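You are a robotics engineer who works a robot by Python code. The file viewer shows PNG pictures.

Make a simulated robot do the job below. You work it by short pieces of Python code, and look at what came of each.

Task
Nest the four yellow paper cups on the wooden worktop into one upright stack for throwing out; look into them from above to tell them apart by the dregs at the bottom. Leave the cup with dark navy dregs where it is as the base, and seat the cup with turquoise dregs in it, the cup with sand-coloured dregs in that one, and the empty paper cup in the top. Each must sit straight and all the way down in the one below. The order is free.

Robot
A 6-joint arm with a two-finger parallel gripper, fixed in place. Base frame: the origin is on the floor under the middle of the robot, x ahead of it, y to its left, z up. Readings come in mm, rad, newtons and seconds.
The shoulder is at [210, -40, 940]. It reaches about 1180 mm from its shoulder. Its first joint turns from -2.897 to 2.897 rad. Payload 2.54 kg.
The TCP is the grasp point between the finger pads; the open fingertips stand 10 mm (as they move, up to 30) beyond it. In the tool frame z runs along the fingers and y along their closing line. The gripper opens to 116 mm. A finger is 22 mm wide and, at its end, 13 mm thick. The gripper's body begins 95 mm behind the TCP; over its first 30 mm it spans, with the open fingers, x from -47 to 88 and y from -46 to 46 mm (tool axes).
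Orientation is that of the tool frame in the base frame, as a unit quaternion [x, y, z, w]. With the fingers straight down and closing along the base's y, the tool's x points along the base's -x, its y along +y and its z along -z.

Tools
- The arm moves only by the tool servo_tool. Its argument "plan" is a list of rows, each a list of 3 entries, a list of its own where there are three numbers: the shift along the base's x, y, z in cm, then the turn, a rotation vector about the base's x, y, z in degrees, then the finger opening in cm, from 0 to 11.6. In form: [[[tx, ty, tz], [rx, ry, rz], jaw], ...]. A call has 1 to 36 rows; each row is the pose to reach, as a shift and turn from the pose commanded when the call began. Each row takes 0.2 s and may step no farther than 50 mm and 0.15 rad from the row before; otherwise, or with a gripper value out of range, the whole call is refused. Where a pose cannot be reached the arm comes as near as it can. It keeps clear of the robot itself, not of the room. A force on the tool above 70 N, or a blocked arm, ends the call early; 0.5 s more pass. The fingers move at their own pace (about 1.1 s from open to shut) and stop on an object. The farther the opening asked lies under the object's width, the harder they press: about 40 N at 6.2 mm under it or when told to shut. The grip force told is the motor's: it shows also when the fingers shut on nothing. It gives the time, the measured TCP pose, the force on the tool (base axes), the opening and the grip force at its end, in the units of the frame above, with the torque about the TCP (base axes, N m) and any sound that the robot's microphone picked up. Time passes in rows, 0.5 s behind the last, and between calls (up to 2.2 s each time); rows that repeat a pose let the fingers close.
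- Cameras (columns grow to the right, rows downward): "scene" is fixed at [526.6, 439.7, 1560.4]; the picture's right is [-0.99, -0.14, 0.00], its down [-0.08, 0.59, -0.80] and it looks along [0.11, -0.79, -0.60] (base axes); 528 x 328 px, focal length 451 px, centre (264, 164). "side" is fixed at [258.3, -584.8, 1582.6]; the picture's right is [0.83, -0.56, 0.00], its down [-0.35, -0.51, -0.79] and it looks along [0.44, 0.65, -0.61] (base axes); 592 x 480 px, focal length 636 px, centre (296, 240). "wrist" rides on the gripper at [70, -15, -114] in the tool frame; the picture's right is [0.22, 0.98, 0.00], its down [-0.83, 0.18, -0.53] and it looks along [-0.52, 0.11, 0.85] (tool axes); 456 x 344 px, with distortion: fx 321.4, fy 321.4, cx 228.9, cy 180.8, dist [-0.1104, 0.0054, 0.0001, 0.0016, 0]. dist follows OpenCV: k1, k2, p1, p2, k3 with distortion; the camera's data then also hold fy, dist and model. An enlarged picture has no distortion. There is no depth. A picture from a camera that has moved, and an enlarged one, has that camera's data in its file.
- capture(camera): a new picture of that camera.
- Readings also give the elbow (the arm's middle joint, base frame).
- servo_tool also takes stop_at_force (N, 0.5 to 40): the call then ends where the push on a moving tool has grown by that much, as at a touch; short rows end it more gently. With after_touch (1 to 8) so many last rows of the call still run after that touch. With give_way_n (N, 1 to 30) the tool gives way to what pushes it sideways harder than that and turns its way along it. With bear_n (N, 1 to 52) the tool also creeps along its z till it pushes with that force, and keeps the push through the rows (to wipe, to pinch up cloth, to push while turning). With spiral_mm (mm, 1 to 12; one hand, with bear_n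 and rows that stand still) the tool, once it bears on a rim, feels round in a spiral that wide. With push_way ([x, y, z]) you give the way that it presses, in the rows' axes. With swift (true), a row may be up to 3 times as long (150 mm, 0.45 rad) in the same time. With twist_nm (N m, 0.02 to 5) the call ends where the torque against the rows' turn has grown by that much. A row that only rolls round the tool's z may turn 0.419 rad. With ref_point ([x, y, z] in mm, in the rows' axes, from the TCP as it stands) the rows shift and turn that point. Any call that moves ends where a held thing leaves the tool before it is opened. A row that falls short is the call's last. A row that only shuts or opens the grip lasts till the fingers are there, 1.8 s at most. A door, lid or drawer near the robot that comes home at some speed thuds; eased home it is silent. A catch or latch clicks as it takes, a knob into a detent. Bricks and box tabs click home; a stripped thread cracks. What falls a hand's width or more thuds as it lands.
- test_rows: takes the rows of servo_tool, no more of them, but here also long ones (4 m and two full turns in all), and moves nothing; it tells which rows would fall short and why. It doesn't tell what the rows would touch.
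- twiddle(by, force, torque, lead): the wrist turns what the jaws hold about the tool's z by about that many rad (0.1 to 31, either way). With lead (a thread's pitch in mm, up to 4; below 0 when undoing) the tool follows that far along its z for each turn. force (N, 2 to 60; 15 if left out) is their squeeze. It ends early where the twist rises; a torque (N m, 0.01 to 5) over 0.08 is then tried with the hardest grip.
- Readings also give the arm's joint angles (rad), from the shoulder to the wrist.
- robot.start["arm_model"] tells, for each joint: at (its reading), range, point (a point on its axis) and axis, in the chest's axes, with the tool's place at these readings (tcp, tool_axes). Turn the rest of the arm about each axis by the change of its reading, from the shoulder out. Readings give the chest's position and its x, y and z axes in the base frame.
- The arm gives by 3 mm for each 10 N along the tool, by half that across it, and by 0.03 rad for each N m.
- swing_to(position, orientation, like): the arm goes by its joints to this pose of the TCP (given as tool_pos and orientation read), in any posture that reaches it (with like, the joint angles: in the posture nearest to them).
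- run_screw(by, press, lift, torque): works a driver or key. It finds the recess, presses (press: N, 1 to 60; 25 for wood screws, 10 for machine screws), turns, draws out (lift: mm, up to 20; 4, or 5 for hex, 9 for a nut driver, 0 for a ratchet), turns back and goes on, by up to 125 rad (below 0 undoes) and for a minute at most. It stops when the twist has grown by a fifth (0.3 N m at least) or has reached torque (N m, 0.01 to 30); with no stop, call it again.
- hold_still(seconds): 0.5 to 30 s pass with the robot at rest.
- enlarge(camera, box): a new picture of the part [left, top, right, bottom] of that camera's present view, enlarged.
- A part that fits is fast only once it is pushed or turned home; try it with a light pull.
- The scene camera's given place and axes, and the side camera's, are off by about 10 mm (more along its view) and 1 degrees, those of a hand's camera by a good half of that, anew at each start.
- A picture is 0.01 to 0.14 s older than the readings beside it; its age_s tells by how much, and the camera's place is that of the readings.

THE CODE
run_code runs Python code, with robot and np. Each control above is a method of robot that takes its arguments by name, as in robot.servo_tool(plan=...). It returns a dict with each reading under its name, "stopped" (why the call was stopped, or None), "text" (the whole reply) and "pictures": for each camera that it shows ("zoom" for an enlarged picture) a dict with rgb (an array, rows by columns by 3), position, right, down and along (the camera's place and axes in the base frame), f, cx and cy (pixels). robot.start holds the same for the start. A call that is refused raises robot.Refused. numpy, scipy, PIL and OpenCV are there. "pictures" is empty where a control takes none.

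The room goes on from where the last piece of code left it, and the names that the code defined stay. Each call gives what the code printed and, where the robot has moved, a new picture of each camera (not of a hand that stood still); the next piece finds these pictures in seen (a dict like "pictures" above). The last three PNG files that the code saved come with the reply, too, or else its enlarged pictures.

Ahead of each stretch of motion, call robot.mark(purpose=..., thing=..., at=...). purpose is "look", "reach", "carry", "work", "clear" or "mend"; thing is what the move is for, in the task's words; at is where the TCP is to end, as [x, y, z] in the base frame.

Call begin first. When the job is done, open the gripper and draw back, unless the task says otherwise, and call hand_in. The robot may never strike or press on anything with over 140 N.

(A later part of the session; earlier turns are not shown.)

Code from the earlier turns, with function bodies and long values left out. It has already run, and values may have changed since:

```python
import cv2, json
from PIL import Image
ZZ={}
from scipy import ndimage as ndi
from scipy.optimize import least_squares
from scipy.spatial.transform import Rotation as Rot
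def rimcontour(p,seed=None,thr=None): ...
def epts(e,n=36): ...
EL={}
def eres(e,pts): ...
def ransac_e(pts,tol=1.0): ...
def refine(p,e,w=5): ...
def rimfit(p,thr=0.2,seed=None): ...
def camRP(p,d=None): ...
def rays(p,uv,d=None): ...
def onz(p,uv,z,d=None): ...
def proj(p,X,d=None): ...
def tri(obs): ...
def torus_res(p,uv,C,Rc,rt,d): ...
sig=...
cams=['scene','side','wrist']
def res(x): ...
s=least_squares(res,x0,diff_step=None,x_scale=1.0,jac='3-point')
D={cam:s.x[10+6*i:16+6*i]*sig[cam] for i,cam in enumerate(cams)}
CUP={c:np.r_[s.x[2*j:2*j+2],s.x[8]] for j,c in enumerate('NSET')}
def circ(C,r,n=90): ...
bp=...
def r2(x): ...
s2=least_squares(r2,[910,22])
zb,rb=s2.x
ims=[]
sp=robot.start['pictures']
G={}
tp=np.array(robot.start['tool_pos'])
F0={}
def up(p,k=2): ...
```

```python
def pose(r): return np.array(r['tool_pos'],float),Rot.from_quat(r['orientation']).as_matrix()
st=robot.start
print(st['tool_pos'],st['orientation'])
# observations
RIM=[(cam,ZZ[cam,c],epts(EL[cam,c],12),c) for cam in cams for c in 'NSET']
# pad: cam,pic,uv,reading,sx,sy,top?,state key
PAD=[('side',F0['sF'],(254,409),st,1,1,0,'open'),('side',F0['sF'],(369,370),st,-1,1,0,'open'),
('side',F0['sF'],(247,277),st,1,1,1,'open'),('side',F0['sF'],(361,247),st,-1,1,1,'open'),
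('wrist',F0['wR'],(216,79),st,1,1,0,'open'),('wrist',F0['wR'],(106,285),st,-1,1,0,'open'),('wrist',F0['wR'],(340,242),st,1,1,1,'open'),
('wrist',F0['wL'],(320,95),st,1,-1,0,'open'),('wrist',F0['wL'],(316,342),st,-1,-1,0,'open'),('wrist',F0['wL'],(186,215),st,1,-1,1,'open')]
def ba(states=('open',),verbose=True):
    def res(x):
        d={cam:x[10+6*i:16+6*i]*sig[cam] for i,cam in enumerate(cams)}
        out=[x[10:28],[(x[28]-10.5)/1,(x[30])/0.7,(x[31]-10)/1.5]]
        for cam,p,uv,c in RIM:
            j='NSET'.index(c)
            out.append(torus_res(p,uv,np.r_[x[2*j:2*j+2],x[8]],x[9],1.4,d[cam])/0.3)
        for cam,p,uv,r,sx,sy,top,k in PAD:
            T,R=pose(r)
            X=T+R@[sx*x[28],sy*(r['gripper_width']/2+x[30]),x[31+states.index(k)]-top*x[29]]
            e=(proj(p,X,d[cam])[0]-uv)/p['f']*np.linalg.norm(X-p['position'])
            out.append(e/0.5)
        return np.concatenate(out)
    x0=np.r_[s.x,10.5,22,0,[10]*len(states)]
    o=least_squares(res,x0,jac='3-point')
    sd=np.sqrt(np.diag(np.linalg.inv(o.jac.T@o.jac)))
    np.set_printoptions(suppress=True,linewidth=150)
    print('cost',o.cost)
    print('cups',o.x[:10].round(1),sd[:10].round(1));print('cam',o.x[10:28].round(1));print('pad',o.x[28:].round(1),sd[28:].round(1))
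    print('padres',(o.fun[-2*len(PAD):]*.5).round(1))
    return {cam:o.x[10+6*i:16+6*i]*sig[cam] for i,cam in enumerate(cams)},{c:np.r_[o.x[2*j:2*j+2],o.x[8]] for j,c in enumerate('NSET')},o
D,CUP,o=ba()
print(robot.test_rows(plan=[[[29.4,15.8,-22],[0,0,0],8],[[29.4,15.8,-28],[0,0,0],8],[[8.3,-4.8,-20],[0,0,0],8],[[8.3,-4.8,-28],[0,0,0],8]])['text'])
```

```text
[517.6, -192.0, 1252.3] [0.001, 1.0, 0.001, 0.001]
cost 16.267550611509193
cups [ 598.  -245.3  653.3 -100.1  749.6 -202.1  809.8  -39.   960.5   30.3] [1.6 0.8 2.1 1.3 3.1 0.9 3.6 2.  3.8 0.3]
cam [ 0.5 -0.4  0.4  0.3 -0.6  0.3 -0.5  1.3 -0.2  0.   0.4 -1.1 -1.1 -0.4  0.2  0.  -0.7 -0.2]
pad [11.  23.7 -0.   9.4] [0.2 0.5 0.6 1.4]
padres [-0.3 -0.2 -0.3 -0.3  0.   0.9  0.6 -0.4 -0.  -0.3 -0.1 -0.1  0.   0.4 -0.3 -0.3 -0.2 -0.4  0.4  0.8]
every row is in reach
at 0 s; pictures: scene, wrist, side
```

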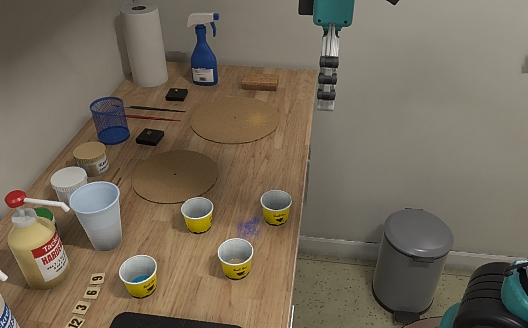

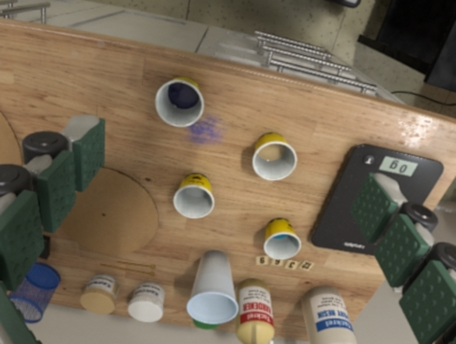

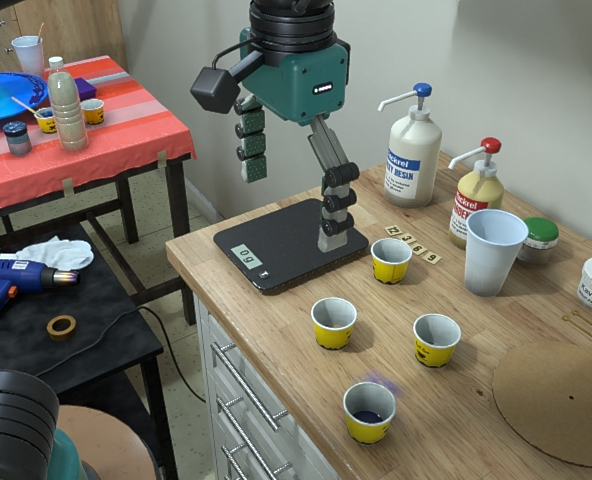

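```python
cmd=np.array(st['tool_pos'],float); jaw=11.6
def bez(ctrl,n=400):
    t=np.linspace(0,1,n)[:,None];P=[np.array(c,float)[None] for c in ctrl]
    while len(P)>1: P=[(1-t)*a+t*b for a,b in zip(P[:-1],P[1:])]
    return P[0]
def sample(path,n):
    L=np.r_[0,np.cumsum(np.linalg.norm(np.diff(path,axis=0),axis=1))]
    u=np.arange(1,n+1)/n;u=u*u*(3-2*u)
    return np.c_[[np.interp(u*L[-1],L,path[:,i]) for i in range(3)]].T
def run(pts,jaws=None,**kw):
    global cmd,jaw,last
    pts=np.array(pts,float)
    if jaws is None: jaws=[jaw]*len(pts)
    plan=[[[float(v) for v in (p-cmd)/10],[0,0,0],float(j)] for p,j in zip(pts,jaws)]
    r=robot.servo_tool(plan=plan,**kw);last=r
    print(r['text'])
    cmd=pts[-1].copy() if not r['stopped'] else np.array(r['tool_pos'],float)
    jaw=float(jaws[-1])
    return r
goal=np.r_[CUP['T'][:2],1008.]
robot.mark(purpose='reach',thing='cup with turquoise dregs',at=[float(goal[0]),float(goal[1]),977.])
pts=sample(bez([cmd,[goal[0]-60,goal[1]-30,1190],goal+[0,0,90],goal]),15)
r1=run(pts,np.r_[np.linspace(11.2,8.0,9),[8.0]*6])
```

```text
time_s: 4.1
tool_pos: [809.4, -38.8, 1008.8]
orientation: [0.001, 1.0, -0.001, 0.002]
ft_force: [-0.6, -0.4, 0.4]
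ft_torque: [-0.01, -0.04, -0.01]
gripper_width: 79.8
grasp_force: 0.0
joint angles: [-0.005, 0.272, 0.0, 1.862, -0.002, 1.567, 0.005]
elbow: [331.0, -40.3, 1367.1]
joints allow a turn about the tool's z of: [2.967, -2.967]
chest position: [211.2, 0.1, 939.3]
chest axes: [[1.0, 0.0, -0.0008], [0.0, 1.0, 0.0002], [0.0008, -0.0002, 1.0]]
at 4 s; pictures: scene, wrist, side
```

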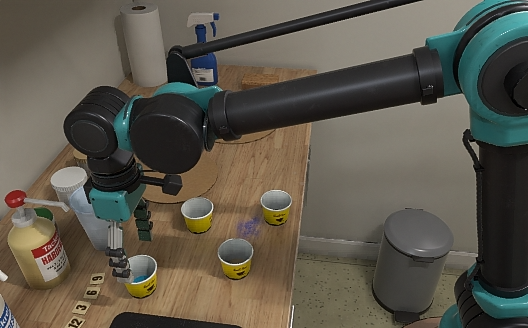

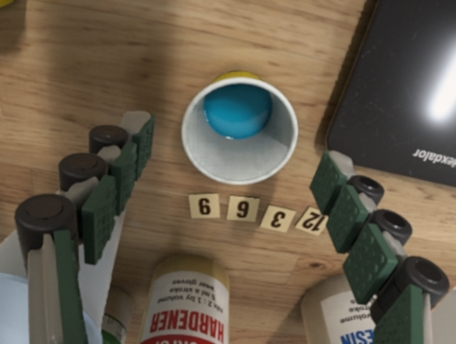

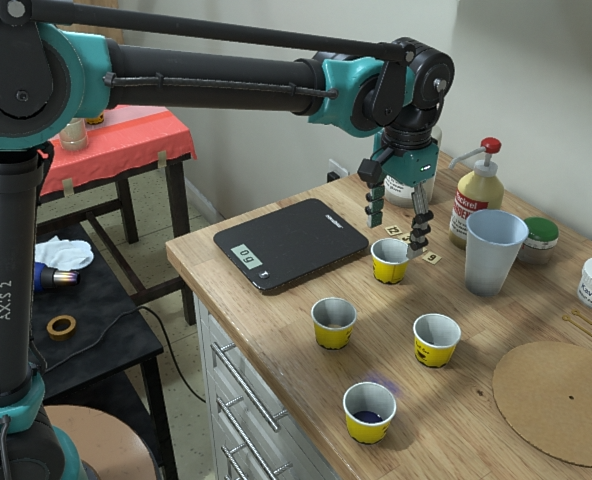

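```python
def zoom(cam,box): return robot.enlarge(camera=cam,box=[int(b) for b in box])['pictures']['zoom']
F1={}
F1['w']=zoom('wrist',[150,62,330,198])
F1['wL']=zoom('wrist',[90,105,190,180])
F1['wR']=zoom('wrist',[285,143,385,218])
F1['s']=zoom('side',[345,195,451,281])
F1['c']=zoom('scene',[70,220,190,295])
e,k=rimfit(F1['w'],0.3);print(e,k)
im=F1['w']['rgb'].copy()
for q in epts(e,72): cv2.circle(im,tuple(int(round(x)) for x in q),1,(255,0,0),-1)
RIM.append(('wrist',F1['w'],epts(e,16),'T'))
Image.fromarray(np.hstack([up(F1['wL'],1),im[:F1['wL']['rgb'].shape[0]] if im.shape[0]>=F1['wL']['rgb'].shape[0] else cv2.resize(im,(456,F1['wL']['rgb'].shape[0])),up(F1['wR'],1)])).save('a.png')
Image.fromarray(up(F1['s'])).save('b.png')
Image.fromarray(up(F1['c'])).save('c.png')
D,CUP,o=ba()
```

```text
((226.11611938476562, 177.6171112060547), (268.2705383300781, 289.08087158203125), 84.92017364501953) 1.0
cost 19.493537643682235
cups [ 598.7 -244.1  653.5  -98.3  750.3 -200.   810.   -36.2  959.8   30.3] [0.7 0.5 0.6 0.4 0.7 0.3 0.6 0.3 1.7 0.1]
cam [ 0.7 -0.2  0.2  0.3 -0.8 -0.  -0.   1.4 -0.2  0.2 -0.1 -1.3 -1.4 -0.4  0.3 -0.1  0.2 -0.8]
pad [11.  23.6 -0.2  9.3] [0.2 0.4 0.5 1.4]
padres [-0.2 -0.3 -0.2 -0.3  0.1  0.9  0.6 -0.4  0.  -0.1 -0.1 -0.   0.1  0.6 -0.2 -0.6 -0.3 -0.7  0.5  0.5]
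at 4 s; pictures: a.png, b.png, c.png
```

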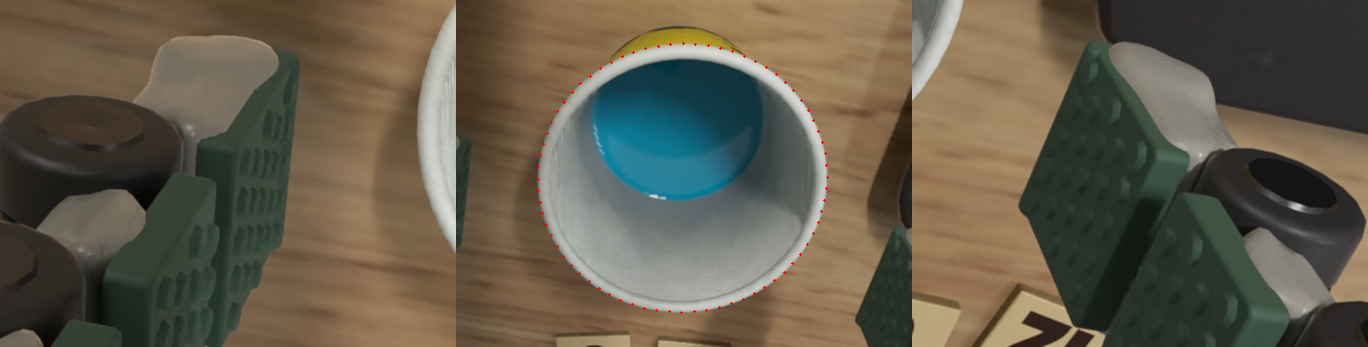

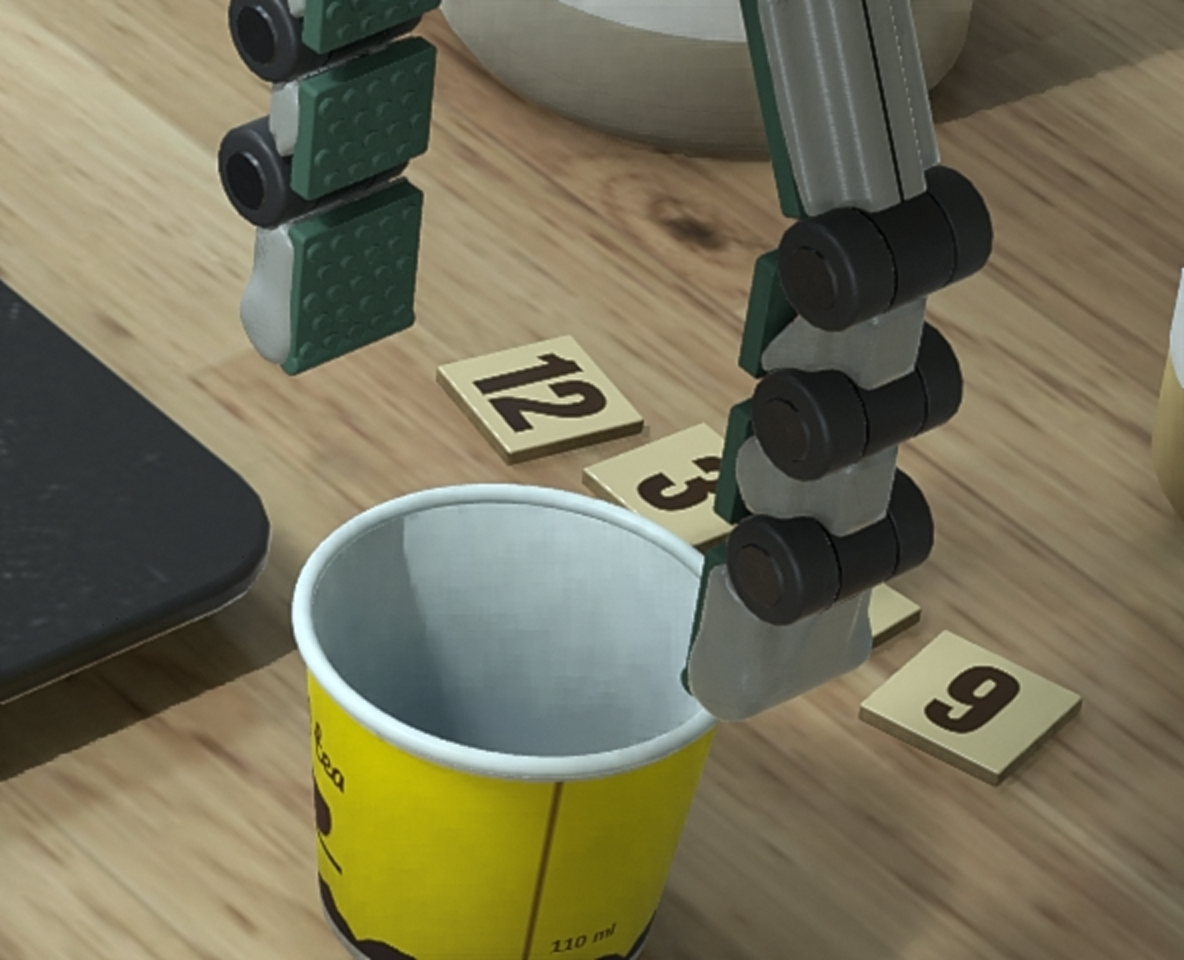

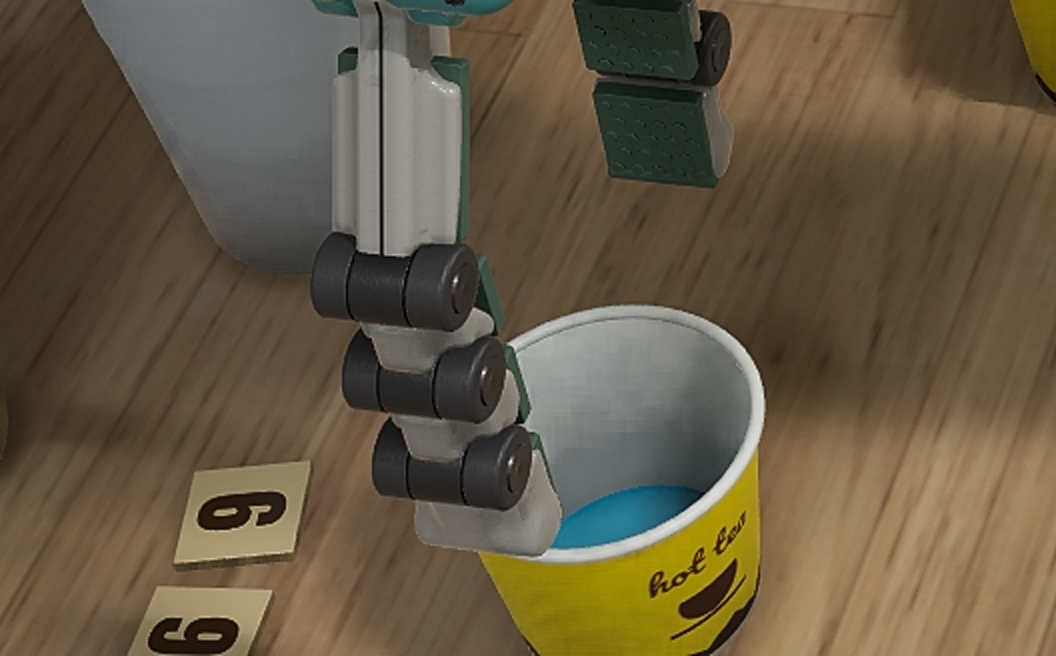

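```python
h=lambda u,v:((u+.5)/2-.5,(v+.5)/2-.5)
PAD+=[('side',F1['s'],h(292,376),r1,1,1,0,'80'),('side',F1['s'],h(416,323),r1,-1,1,0,'80'),('side',F1['s'],h(298,227),r1,1,1,1,'80'),('side',F1['s'],h(423,191),r1,-1,1,1,'80'),
('scene',F1['c'],h(714,187),r1,1,-1,0,'80'),('scene',F1['c'],h(608,177),r1,-1,-1,0,'80'),('scene',F1['c'],h(700,100),r1,1,-1,1,'80'),('scene',F1['c'],h(593,92),r1,-1,-1,1,'80'),
('wrist',F1['wL'],(300,58),r1,1,-1,0,'80'),('wrist',F1['wL'],(281,245),r1,-1,-1,0,'80'),('wrist',F1['wL'],(232,148),r1,1,-1,1,'80'),
('wrist',F1['wR'],(178,41),r1,1,1,0,'80'),('wrist',F1['wR'],(106,207),r1,-1,1,0,'80'),('wrist',F1['wR'],(241,153),r1,1,1,1,'80')]
D,CUP,o=ba(('open','80'))
# dregs surface in T
uv=[(593-456,120),(620-456,172),(675-456,200),(735-456,175),(763-456,120)]
def r3(x):
    Q=onz(F1['w'],uv,x[0],D['wrist']);return np.hypot(*(Q[:,:2]-CUP['T'][:2]).T)-x[1]
print('dregs T',least_squares(r3,[915,23]).x)
print('base',least_squares(r2,[910,22]).x)
for c,cam,uv in [('N','wrist',[(165,130),(200,195),(255,215),(310,195),(335,150)]),('S','wrist',[(140,155),(165,183),(205,194),(255,178),(287,135)]),('E','wrist',[(178,140),(205,166),(245,177),(285,168)])]:
    def r3(x):
        Q=onz(ZZ[cam,c],uv,x[0],D[cam]);return np.hypot(*(Q[:,:2]-CUP[c][:2]).T)-x[1]
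    print('dregs',c,least_squares(r3,[915,23]).x)
```

```text
cost 52.619100257919854
cups [ 598.9 -244.7  653.8  -98.6  750.8 -200.6  810.6  -36.5  960.    30.4] [0.4 0.4 0.3 0.3 0.4 0.3 0.3 0.2 1.5 0. ]
cam [ 0.6 -0.4  0.1  0.2 -0.8 -0.  -0.2  1.2 -0.3  0.1  0.1 -1.3 -1.5 -0.2  0.1  0.   0.1 -0.7]
pad [11.  23.8  0.7  9.  23.9] [0.1 0.3 0.3 1.4 1.4]
padres [-0.3 -0.2 -0.4 -0.2 -0.   0.8  0.5 -0.4  0.9 -0.4  0.8 -0.4  1.1  0.2 -0.4 -1.2 -0.5 -1.3  0.3 -0.   0.1 -0.1 -0.3  0.2  1.2  1.4  0.9 -0.6  0.1
 -0.1  0.2 -0.4 -0.8  0.4 -0.9 -0.4 -0.1  0.  -0.2 -0.2  1.3  0.7 -0.7  0.3 -0.5  0.1 -0.5  0.5]
dregs T [915.03006454  22.69267402]
base [909.24760574  23.45908963]
dregs N [914.44367926  23.23019406]
dregs S [916.91947518  22.31089916]
dregs E [914.38967426  22.13860353]
at 4 s; pictures: none, as the robot has not moved
```

```python
goal=np.array([810.8,-36.6,982.2])
robot.mark(purpose='reach',thing='cup with turquoise dregs',at=goal.tolist())
pts=sample(bez([cmd,goal+[0,0,12],goal]),4)
r2_=run(np.vstack([pts,[goal]*5]),[8,8,8,8,7.2,6.6,6.2,6.2,6.2])
F2={}
F2['w']=zoom('wrist',[120,80,360,262])
F2['s']=zoom('side',[345,210,451,296])
F2['c']=zoom('scene',[80,230,200,305])
```

```text
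time_s: 7.0
tool_pos: [811.3, -36.0, 982.3]
orientation: [0.0, 1.0, -0.001, 0.0]
ft_force: [0.2, 0.0, 1.1]
mean force: [0.29, -0.12, -0.11]
ft_torque: [0.03, -0.01, -0.02]
gripper_width: 62.0
grasp_force: 0.0
joint angles: [-0.009, 0.295, 0.0, 1.925, -0.002, 1.569, 0.009]
elbow: [337.7, -39.5, 1366.0]
joints allow a turn about the tool's z of: [2.967, -2.967]
chest position: [211.2, 0.1, 939.3]
chest axes: [[1.0, 0.0, -0.0009], [0.0, 1.0, 0.0002], [0.0009, -0.0002, 1.0]]
at 7 s; pictures: scene, wrist, side, 035_zoom.png, 036_zoom.png, 037_zoom.png
```

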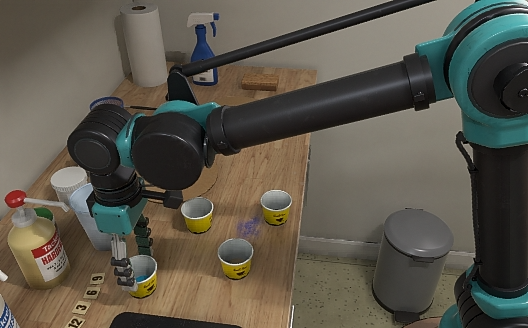

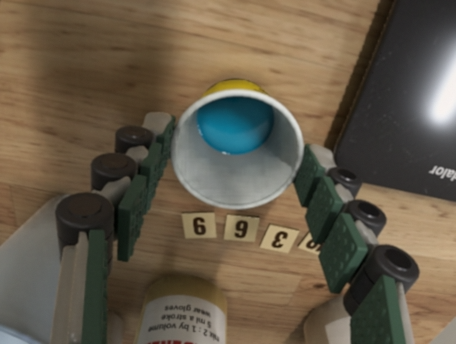

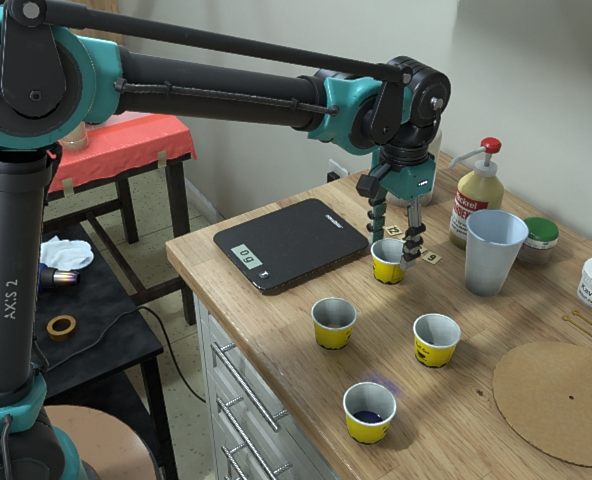

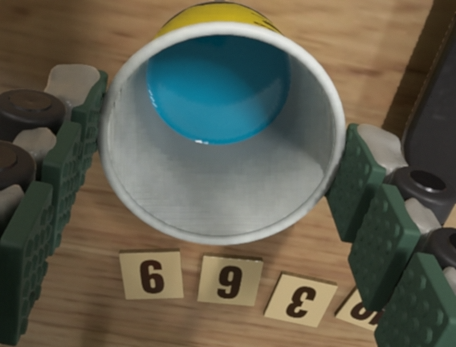

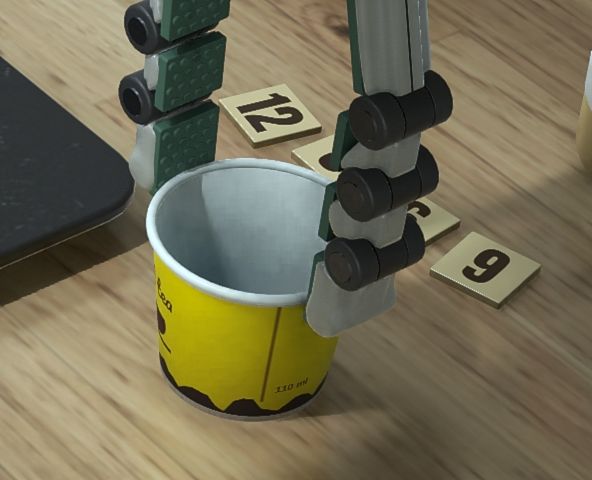

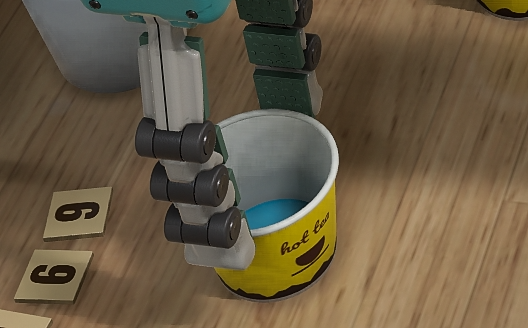

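```python
F2['wL']=zoom('wrist',[130,108,206,165])
F2['wR']=zoom('wrist',[262,135,338,192])
Image.fromarray(np.hstack([up(F2['wL']),up(F2['wR'])])).save('a.png')
Image.fromarray(up(F2['s'])).save('b.png')
```

```text
at 7 s; pictures: a.png, b.png
```

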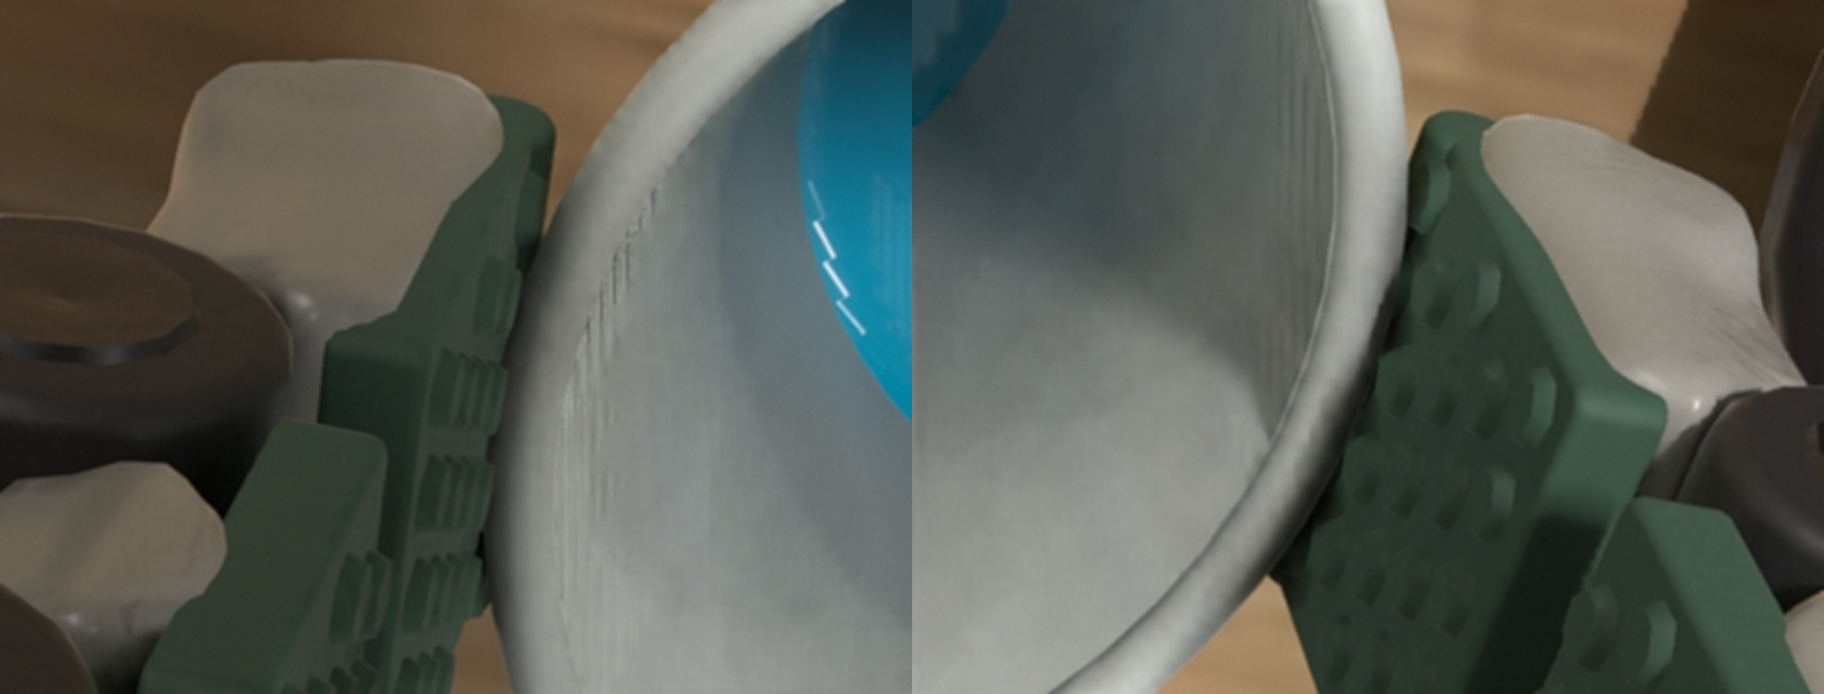

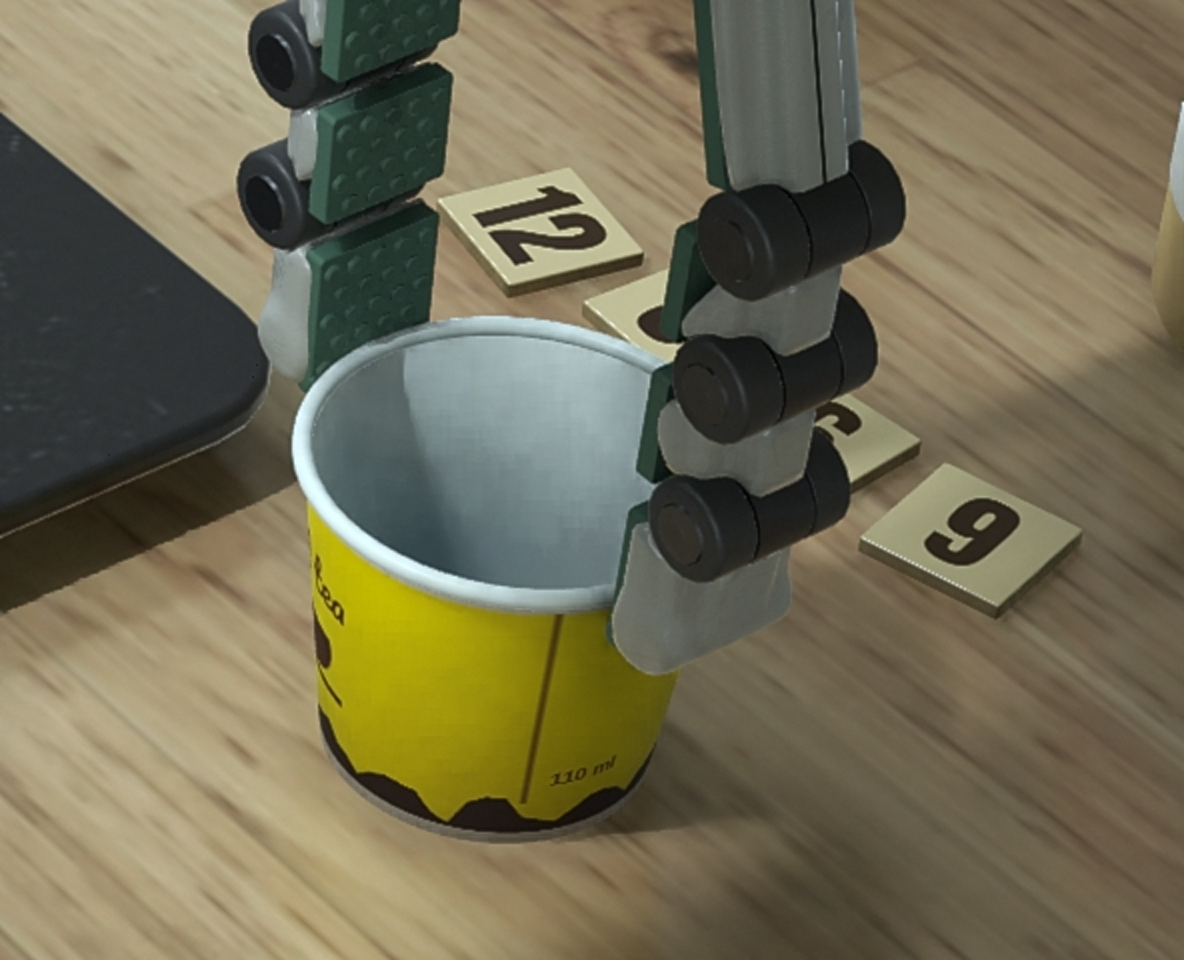

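```python
r3_=run([cmd],[5.89])
F3={}
F3['w']=zoom('wrist',[150,72,330,218])
F3['s']=zoom('side',[345,210,451,296])
```

```text
time_s: 7.8
tool_pos: [810.9, -35.7, 982.8]
orientation: [0.0, 1.0, -0.001, 0.0]
ft_force: [0.4, 0.3, 0.1]
mean force: [0.0, 0.18, 0.41]
ft_torque: [0.02, -0.02, -0.01]
gripper_width: 59.6
grasp_force: 0.4
joint angles: [-0.009, 0.293, 0.0, 1.923, -0.002, 1.571, 0.009]
elbow: [337.7, -39.5, 1366.0]
joints allow a turn about the tool's z of: [2.967, -2.967]
chest position: [211.2, 0.1, 939.3]
chest axes: [[1.0, 0.0, -0.0009], [0.0, 1.0, 0.0002], [0.0009, -0.0002, 1.0]]
at 8 s; pictures: scene, wrist, side, 042_zoom.png, 043_zoom.png
```

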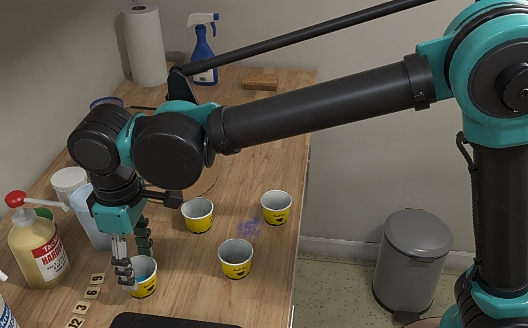

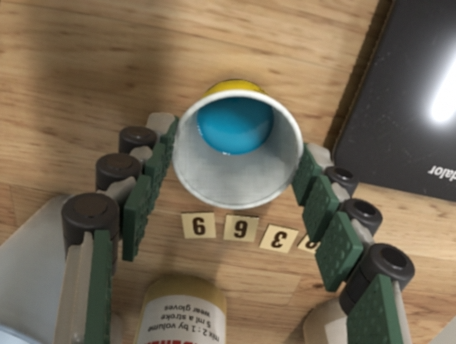

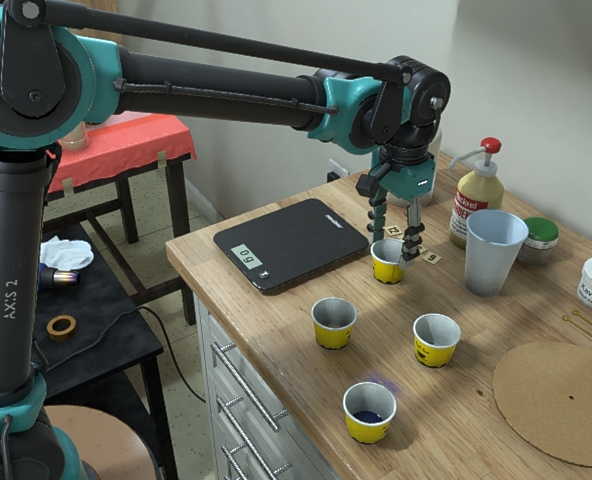

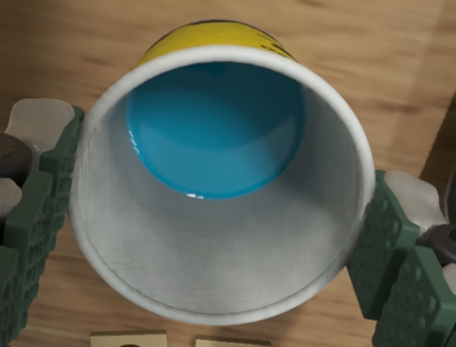

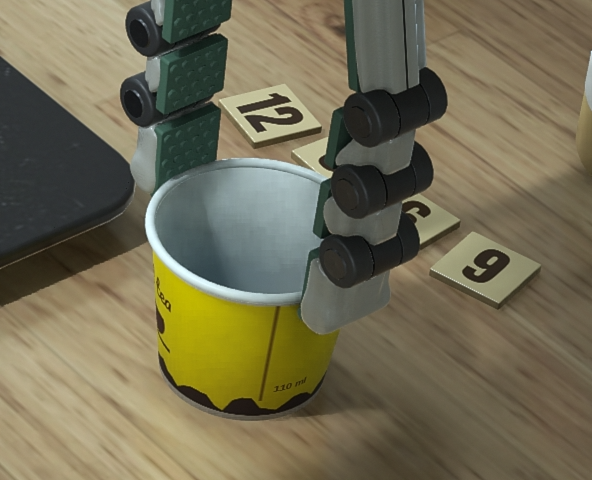

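```python
r=robot.capture(camera='wrist');print(r['text'])
if 'grasp_force' not in r:
    r=robot.hold_still(seconds=0.5);print(r['text'])
```

```text
taken
time_s: 8.3
tool_pos: [810.9, -35.7, 982.7]
orientation: [0.0, 1.0, -0.001, 0.0]
ft_force: [0.4, -0.4, 0.9]
mean force: [0.1, 0.18, 1.11]
ft_torque: [-0.02, -0.02, 0.0]
gripper_width: 59.6
grasp_force: 0.8
joint angles: [-0.009, 0.293, 0.0, 1.923, -0.002, 1.571, 0.009]
elbow: [337.7, -39.5, 1366.0]
chest position: [211.2, 0.1, 939.3]
chest axes: [[1.0, 0.0, -0.0009], [0.0, 1.0, 0.0002], [0.0009, -0.0002, 1.0]]
at 8 s; pictures: scene, wrist, side
```

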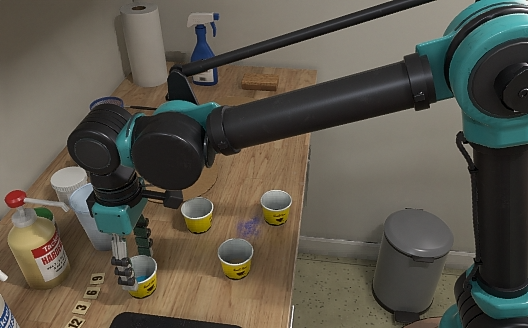

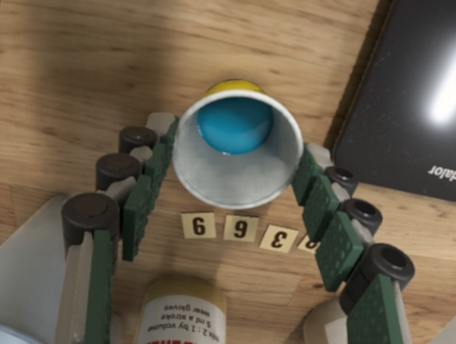

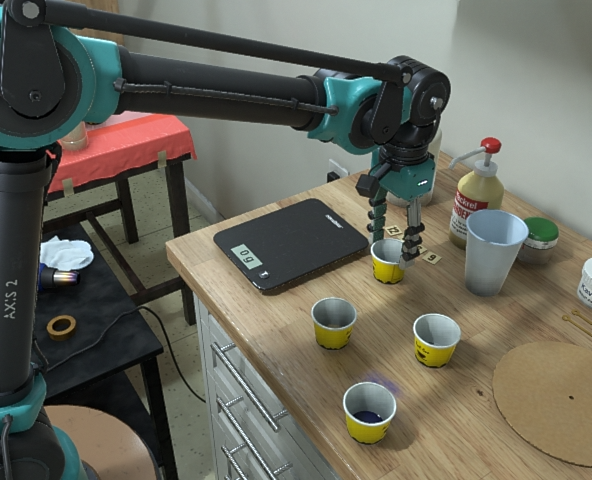

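```python
r3_=run([cmd,cmd],[6.2,5.76])
F3['w']=zoom('wrist',[150,72,330,218])
F3['s']=zoom('side',[345,210,451,296])
```

```text
time_s: 9.6
tool_pos: [811.2, -35.7, 982.6]
orientation: [0.0, 1.0, 0.001, -0.002]
ft_force: [-0.8, 0.7, 0.7]
mean force: [-0.16, 0.05, 0.16]
ft_torque: [0.0, 0.03, -0.03]
gripper_width: 57.9
grasp_force: 0.7
joint angles: [-0.009, 0.295, 0.0, 1.923, 0.0, 1.573, 0.009]
elbow: [340.5, -37.7, 1364.8]
joints allow a turn about the tool's z of: [2.967, -2.967]
chest position: [211.2, 0.1, 939.3]
chest axes: [[1.0, 0.0, -0.0009], [0.0, 1.0, 0.0002], [0.0009, -0.0002, 1.0]]
at 10 s; pictures: scene, wrist, side, 049_zoom.png, 050_zoom.png
```

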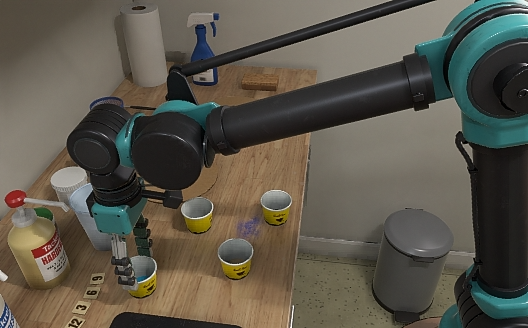

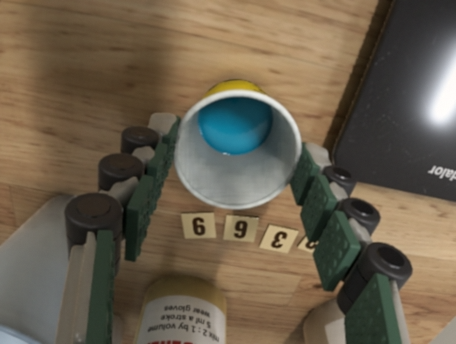

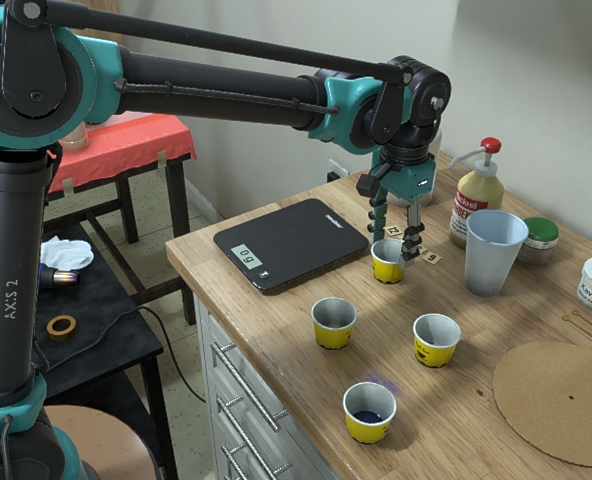

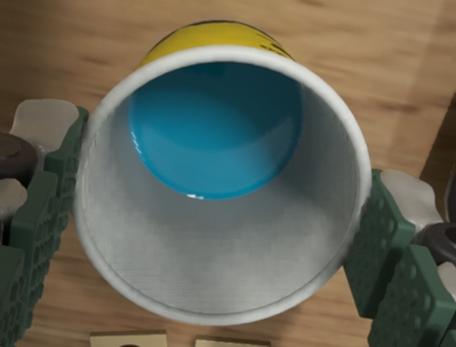

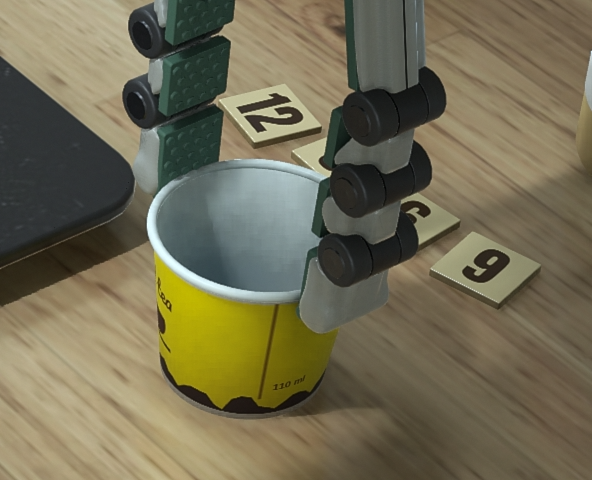

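```python
robot.mark(purpose='carry',thing='cup with turquoise dregs',at=[599.,-244.5,989.])
eh0,k=rimfit(F3['w'],0.3);print(eh0,k)
r4=run(sample(bez([cmd,cmd+[0,0,12]]),3))
F4={}
F4['w']=zoom('wrist',[150,72,330,218])
F4['s']=zoom('side',[345,210,451,296])
F4['c']=zoom('scene',[80,230,200,305])
print(rimfit(F4['w'],0.3))
```

```text
((219.81495666503906, 184.7969970703125), (280.2616271972656, 302.9251708984375), 80.8285903930664) 0.7444444444444445
time_s: 10.6
tool_pos: [811.4, -35.6, 995.2]
orientation: [0.0, 1.0, 0.001, -0.002]
ft_force: [0.1, 0.4, 0.1]
ft_torque: [0.01, 0.0, -0.01]
gripper_width: 57.6
grasp_force: 0.8
joint angles: [-0.009, 0.288, 0.0, 1.894, 0.0, 1.573, 0.009]
elbow: [336.8, -40.5, 1365.8]
joints allow a turn about the tool's z of: [2.967, -2.967]
chest position: [211.2, 0.1, 939.3]
chest axes: [[1.0, 0.0, -0.0009], [0.0, 1.0, 0.0002], [0.0009, -0.0002, 1.0]]
(((219.70704650878906, 184.7275390625), (280.0339050292969, 303.10101318359375), 81.19486999511719), np.float64(0.7388888888888889))
at 11 s; pictures: scene, wrist, side, 053_zoom.png, 054_zoom.png, 055_zoom.png
```

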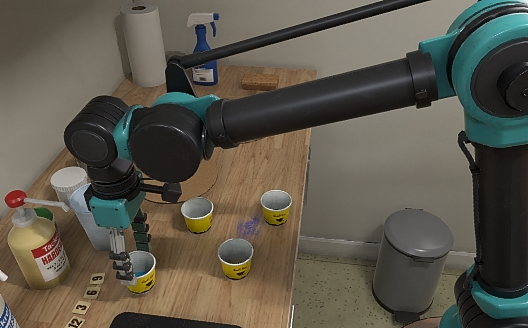

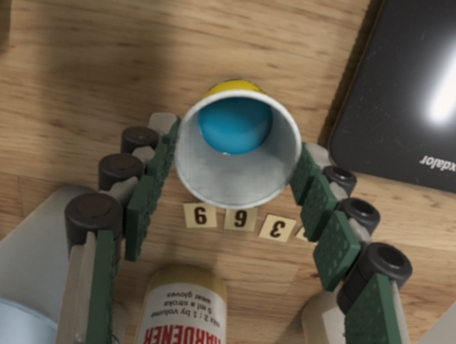

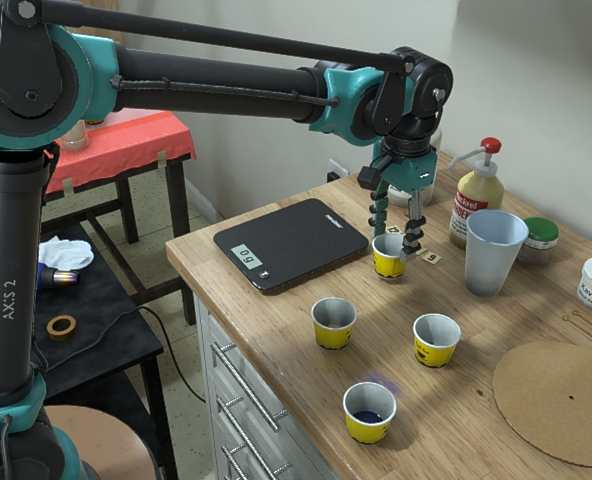

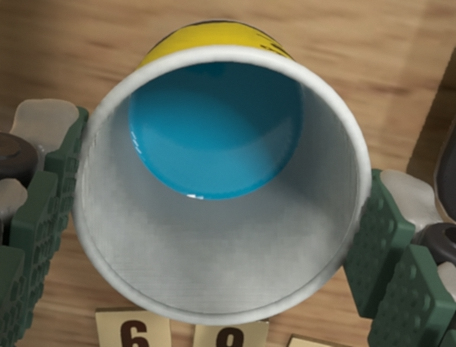

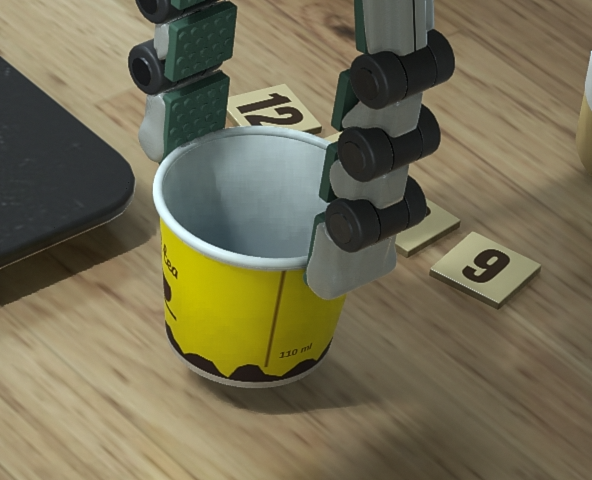

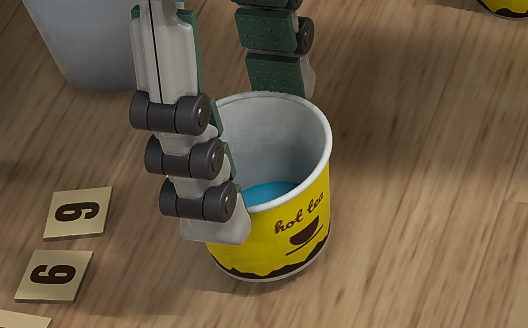

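```python
goal=np.array([599.2,-244.6,1046.])
path=bez([cmd,cmd+[0,0,85],np.r_[(cmd[:2]+goal[:2])/2,1075],goal+[0,0,40],goal])
r5=run(sample(path,16))
F5={}
F5['w']=zoom('wrist',[130,30,340,218])
F5['s']=zoom('side',[300,325,450,452])
F5['c']=zoom('scene',[210,150,342,232])
```

```text
time_s: 14.4
tool_pos: [599.9, -244.3, 1047.7]
orientation: [0.0, 1.0, 0.001, -0.001]
ft_force: [-0.1, 0.7, -0.3]
ft_torque: [-0.02, -0.01, 0.0]
gripper_width: 57.9
grasp_force: 0.4
joint angles: [0.48, -0.103, 0.0, 1.796, -0.002, 1.573, -0.48]
elbow: [167.0, -17.5, 1386.6]
joints allow a turn about the tool's z of: [3.491, -2.443]
chest position: [211.0, -0.3, 939.4]
chest axes: [[1.0, -0.0001, -0.0006], [0.0001, 1.0, 0.0006], [0.0006, -0.0006, 1.0]]
at 14 s; pictures: scene, wrist, side, 058_zoom.png, 059_zoom.png, 060_zoom.png
```

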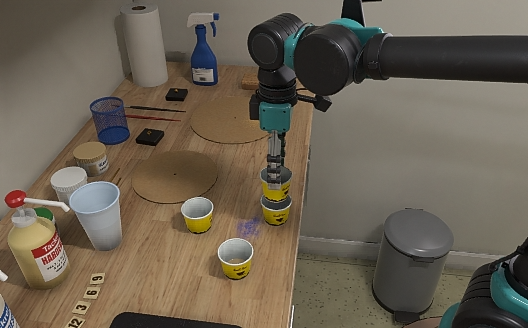

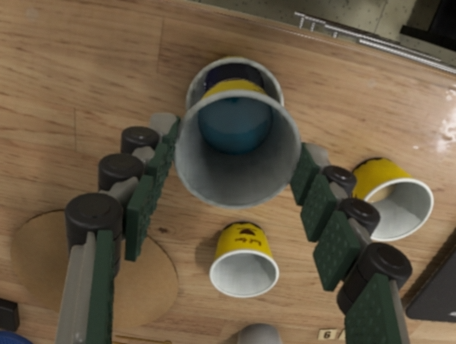

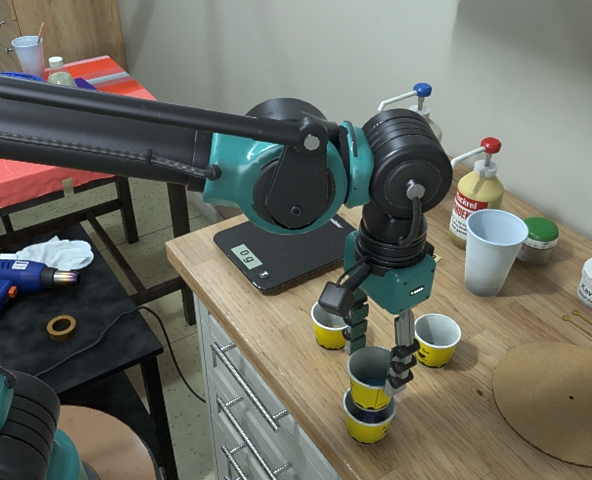

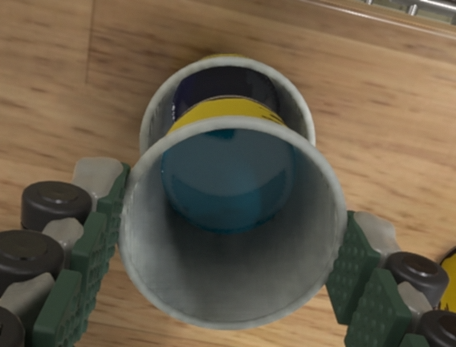

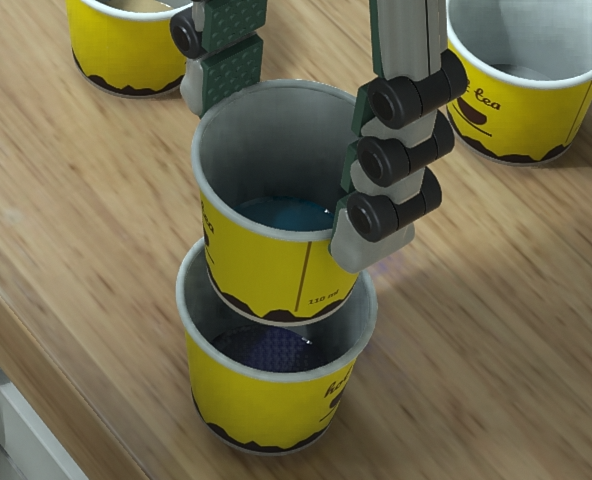

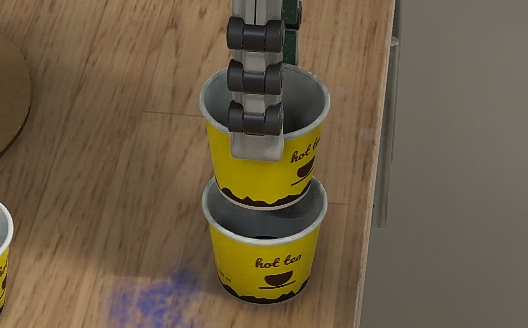

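```python
F5['E']=zoom('wrist',[180,215,306,310]);F5['S']=zoom('wrist',[326,150,456,248])
def overlay(p,cam,circles,k=2):
    im=up(p,k)
    for C,r,col in circles:
        for q in proj(p,circ(C,r),D[cam]): cv2.circle(im,tuple(int(round((x+.5)*k-.5)) for x in q),1,col,-1)
    return im
def edgefit(p,cam,C,R=31.8,w=8,zfree=False,tol=0.35,n=180):
    # outer rim edge search near predicted circle, robust fit of centre
    b=cv2.GaussianBlur(p['rgb'][...,2].astype(np.float32),(0,0),0.8)
    P=proj(p,circ(C,R,n),D[cam]);c=P.mean(0);out=[];s_=np.arange(-w,w+.01,.25)
    for q in P:
        nn=(q-c)/np.linalg.norm(q-c);L=q+s_[:,None]*nn
        g=np.gradient(ndi.map_coordinates(b,[L[:,1],L[:,0]],order=1));out.append(L[np.argmin(g)])
    out=np.array(out)
    f=lambda x:torus_res(p,out,np.r_[x[:2],x[2] if zfree else C[2]],o.x[9],1.4,D[cam])
    q=least_squares(f,np.array(C if zfree else C[:2],float),loss='cauchy',f_scale=0.15)
    return q.x,out[np.abs(q.fun)<tol]
x,ptsN=edgefit(F5['w'],'wrist',CUP['N']);print('N',x,len(ptsN))
for c in 'ES':
    x,pp=edgefit(F5[c],'wrist',CUP[c]);print(c,x,len(pp),CUP[c])
T5,R5=pose(r5)
held=T5+[0,0,-22.6]
for cam,k in [('wrist','w'),('side','s'),('scene','c')]:
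    x,pp=edgefit(F5[k],cam,held);print('held',cam,x,len(pp))
    cs=[(CUP['N'],30.4,(255,0,0)),(np.r_[CUP['N'][:2],held[2]],30.4,(0,255,0)),(np.r_[CUP['N'][:2],held[2]-50.7],23.4,(0,255,255))]
    Image.fromarray(overlay(F5[k],cam,cs)).save(f'o_{k}.png')
```

```text
N [ 600.13061792 -246.39139769] 106
E [ 752.56284692 -201.65387516] 176 [ 750.76681354 -200.61964216  960.03157631]
S [654.98236212 -99.46242448] 139 [653.81948234 -98.63953471 960.03157631]
held wrist [ 601.32138217 -245.59022632] 98
held side [ 599.90990437 -244.7948318 ] 88
held scene [ 599.6964017  -244.59791582] 109
at 14 s; pictures: o_w.png, o_s.png, o_c.png
```

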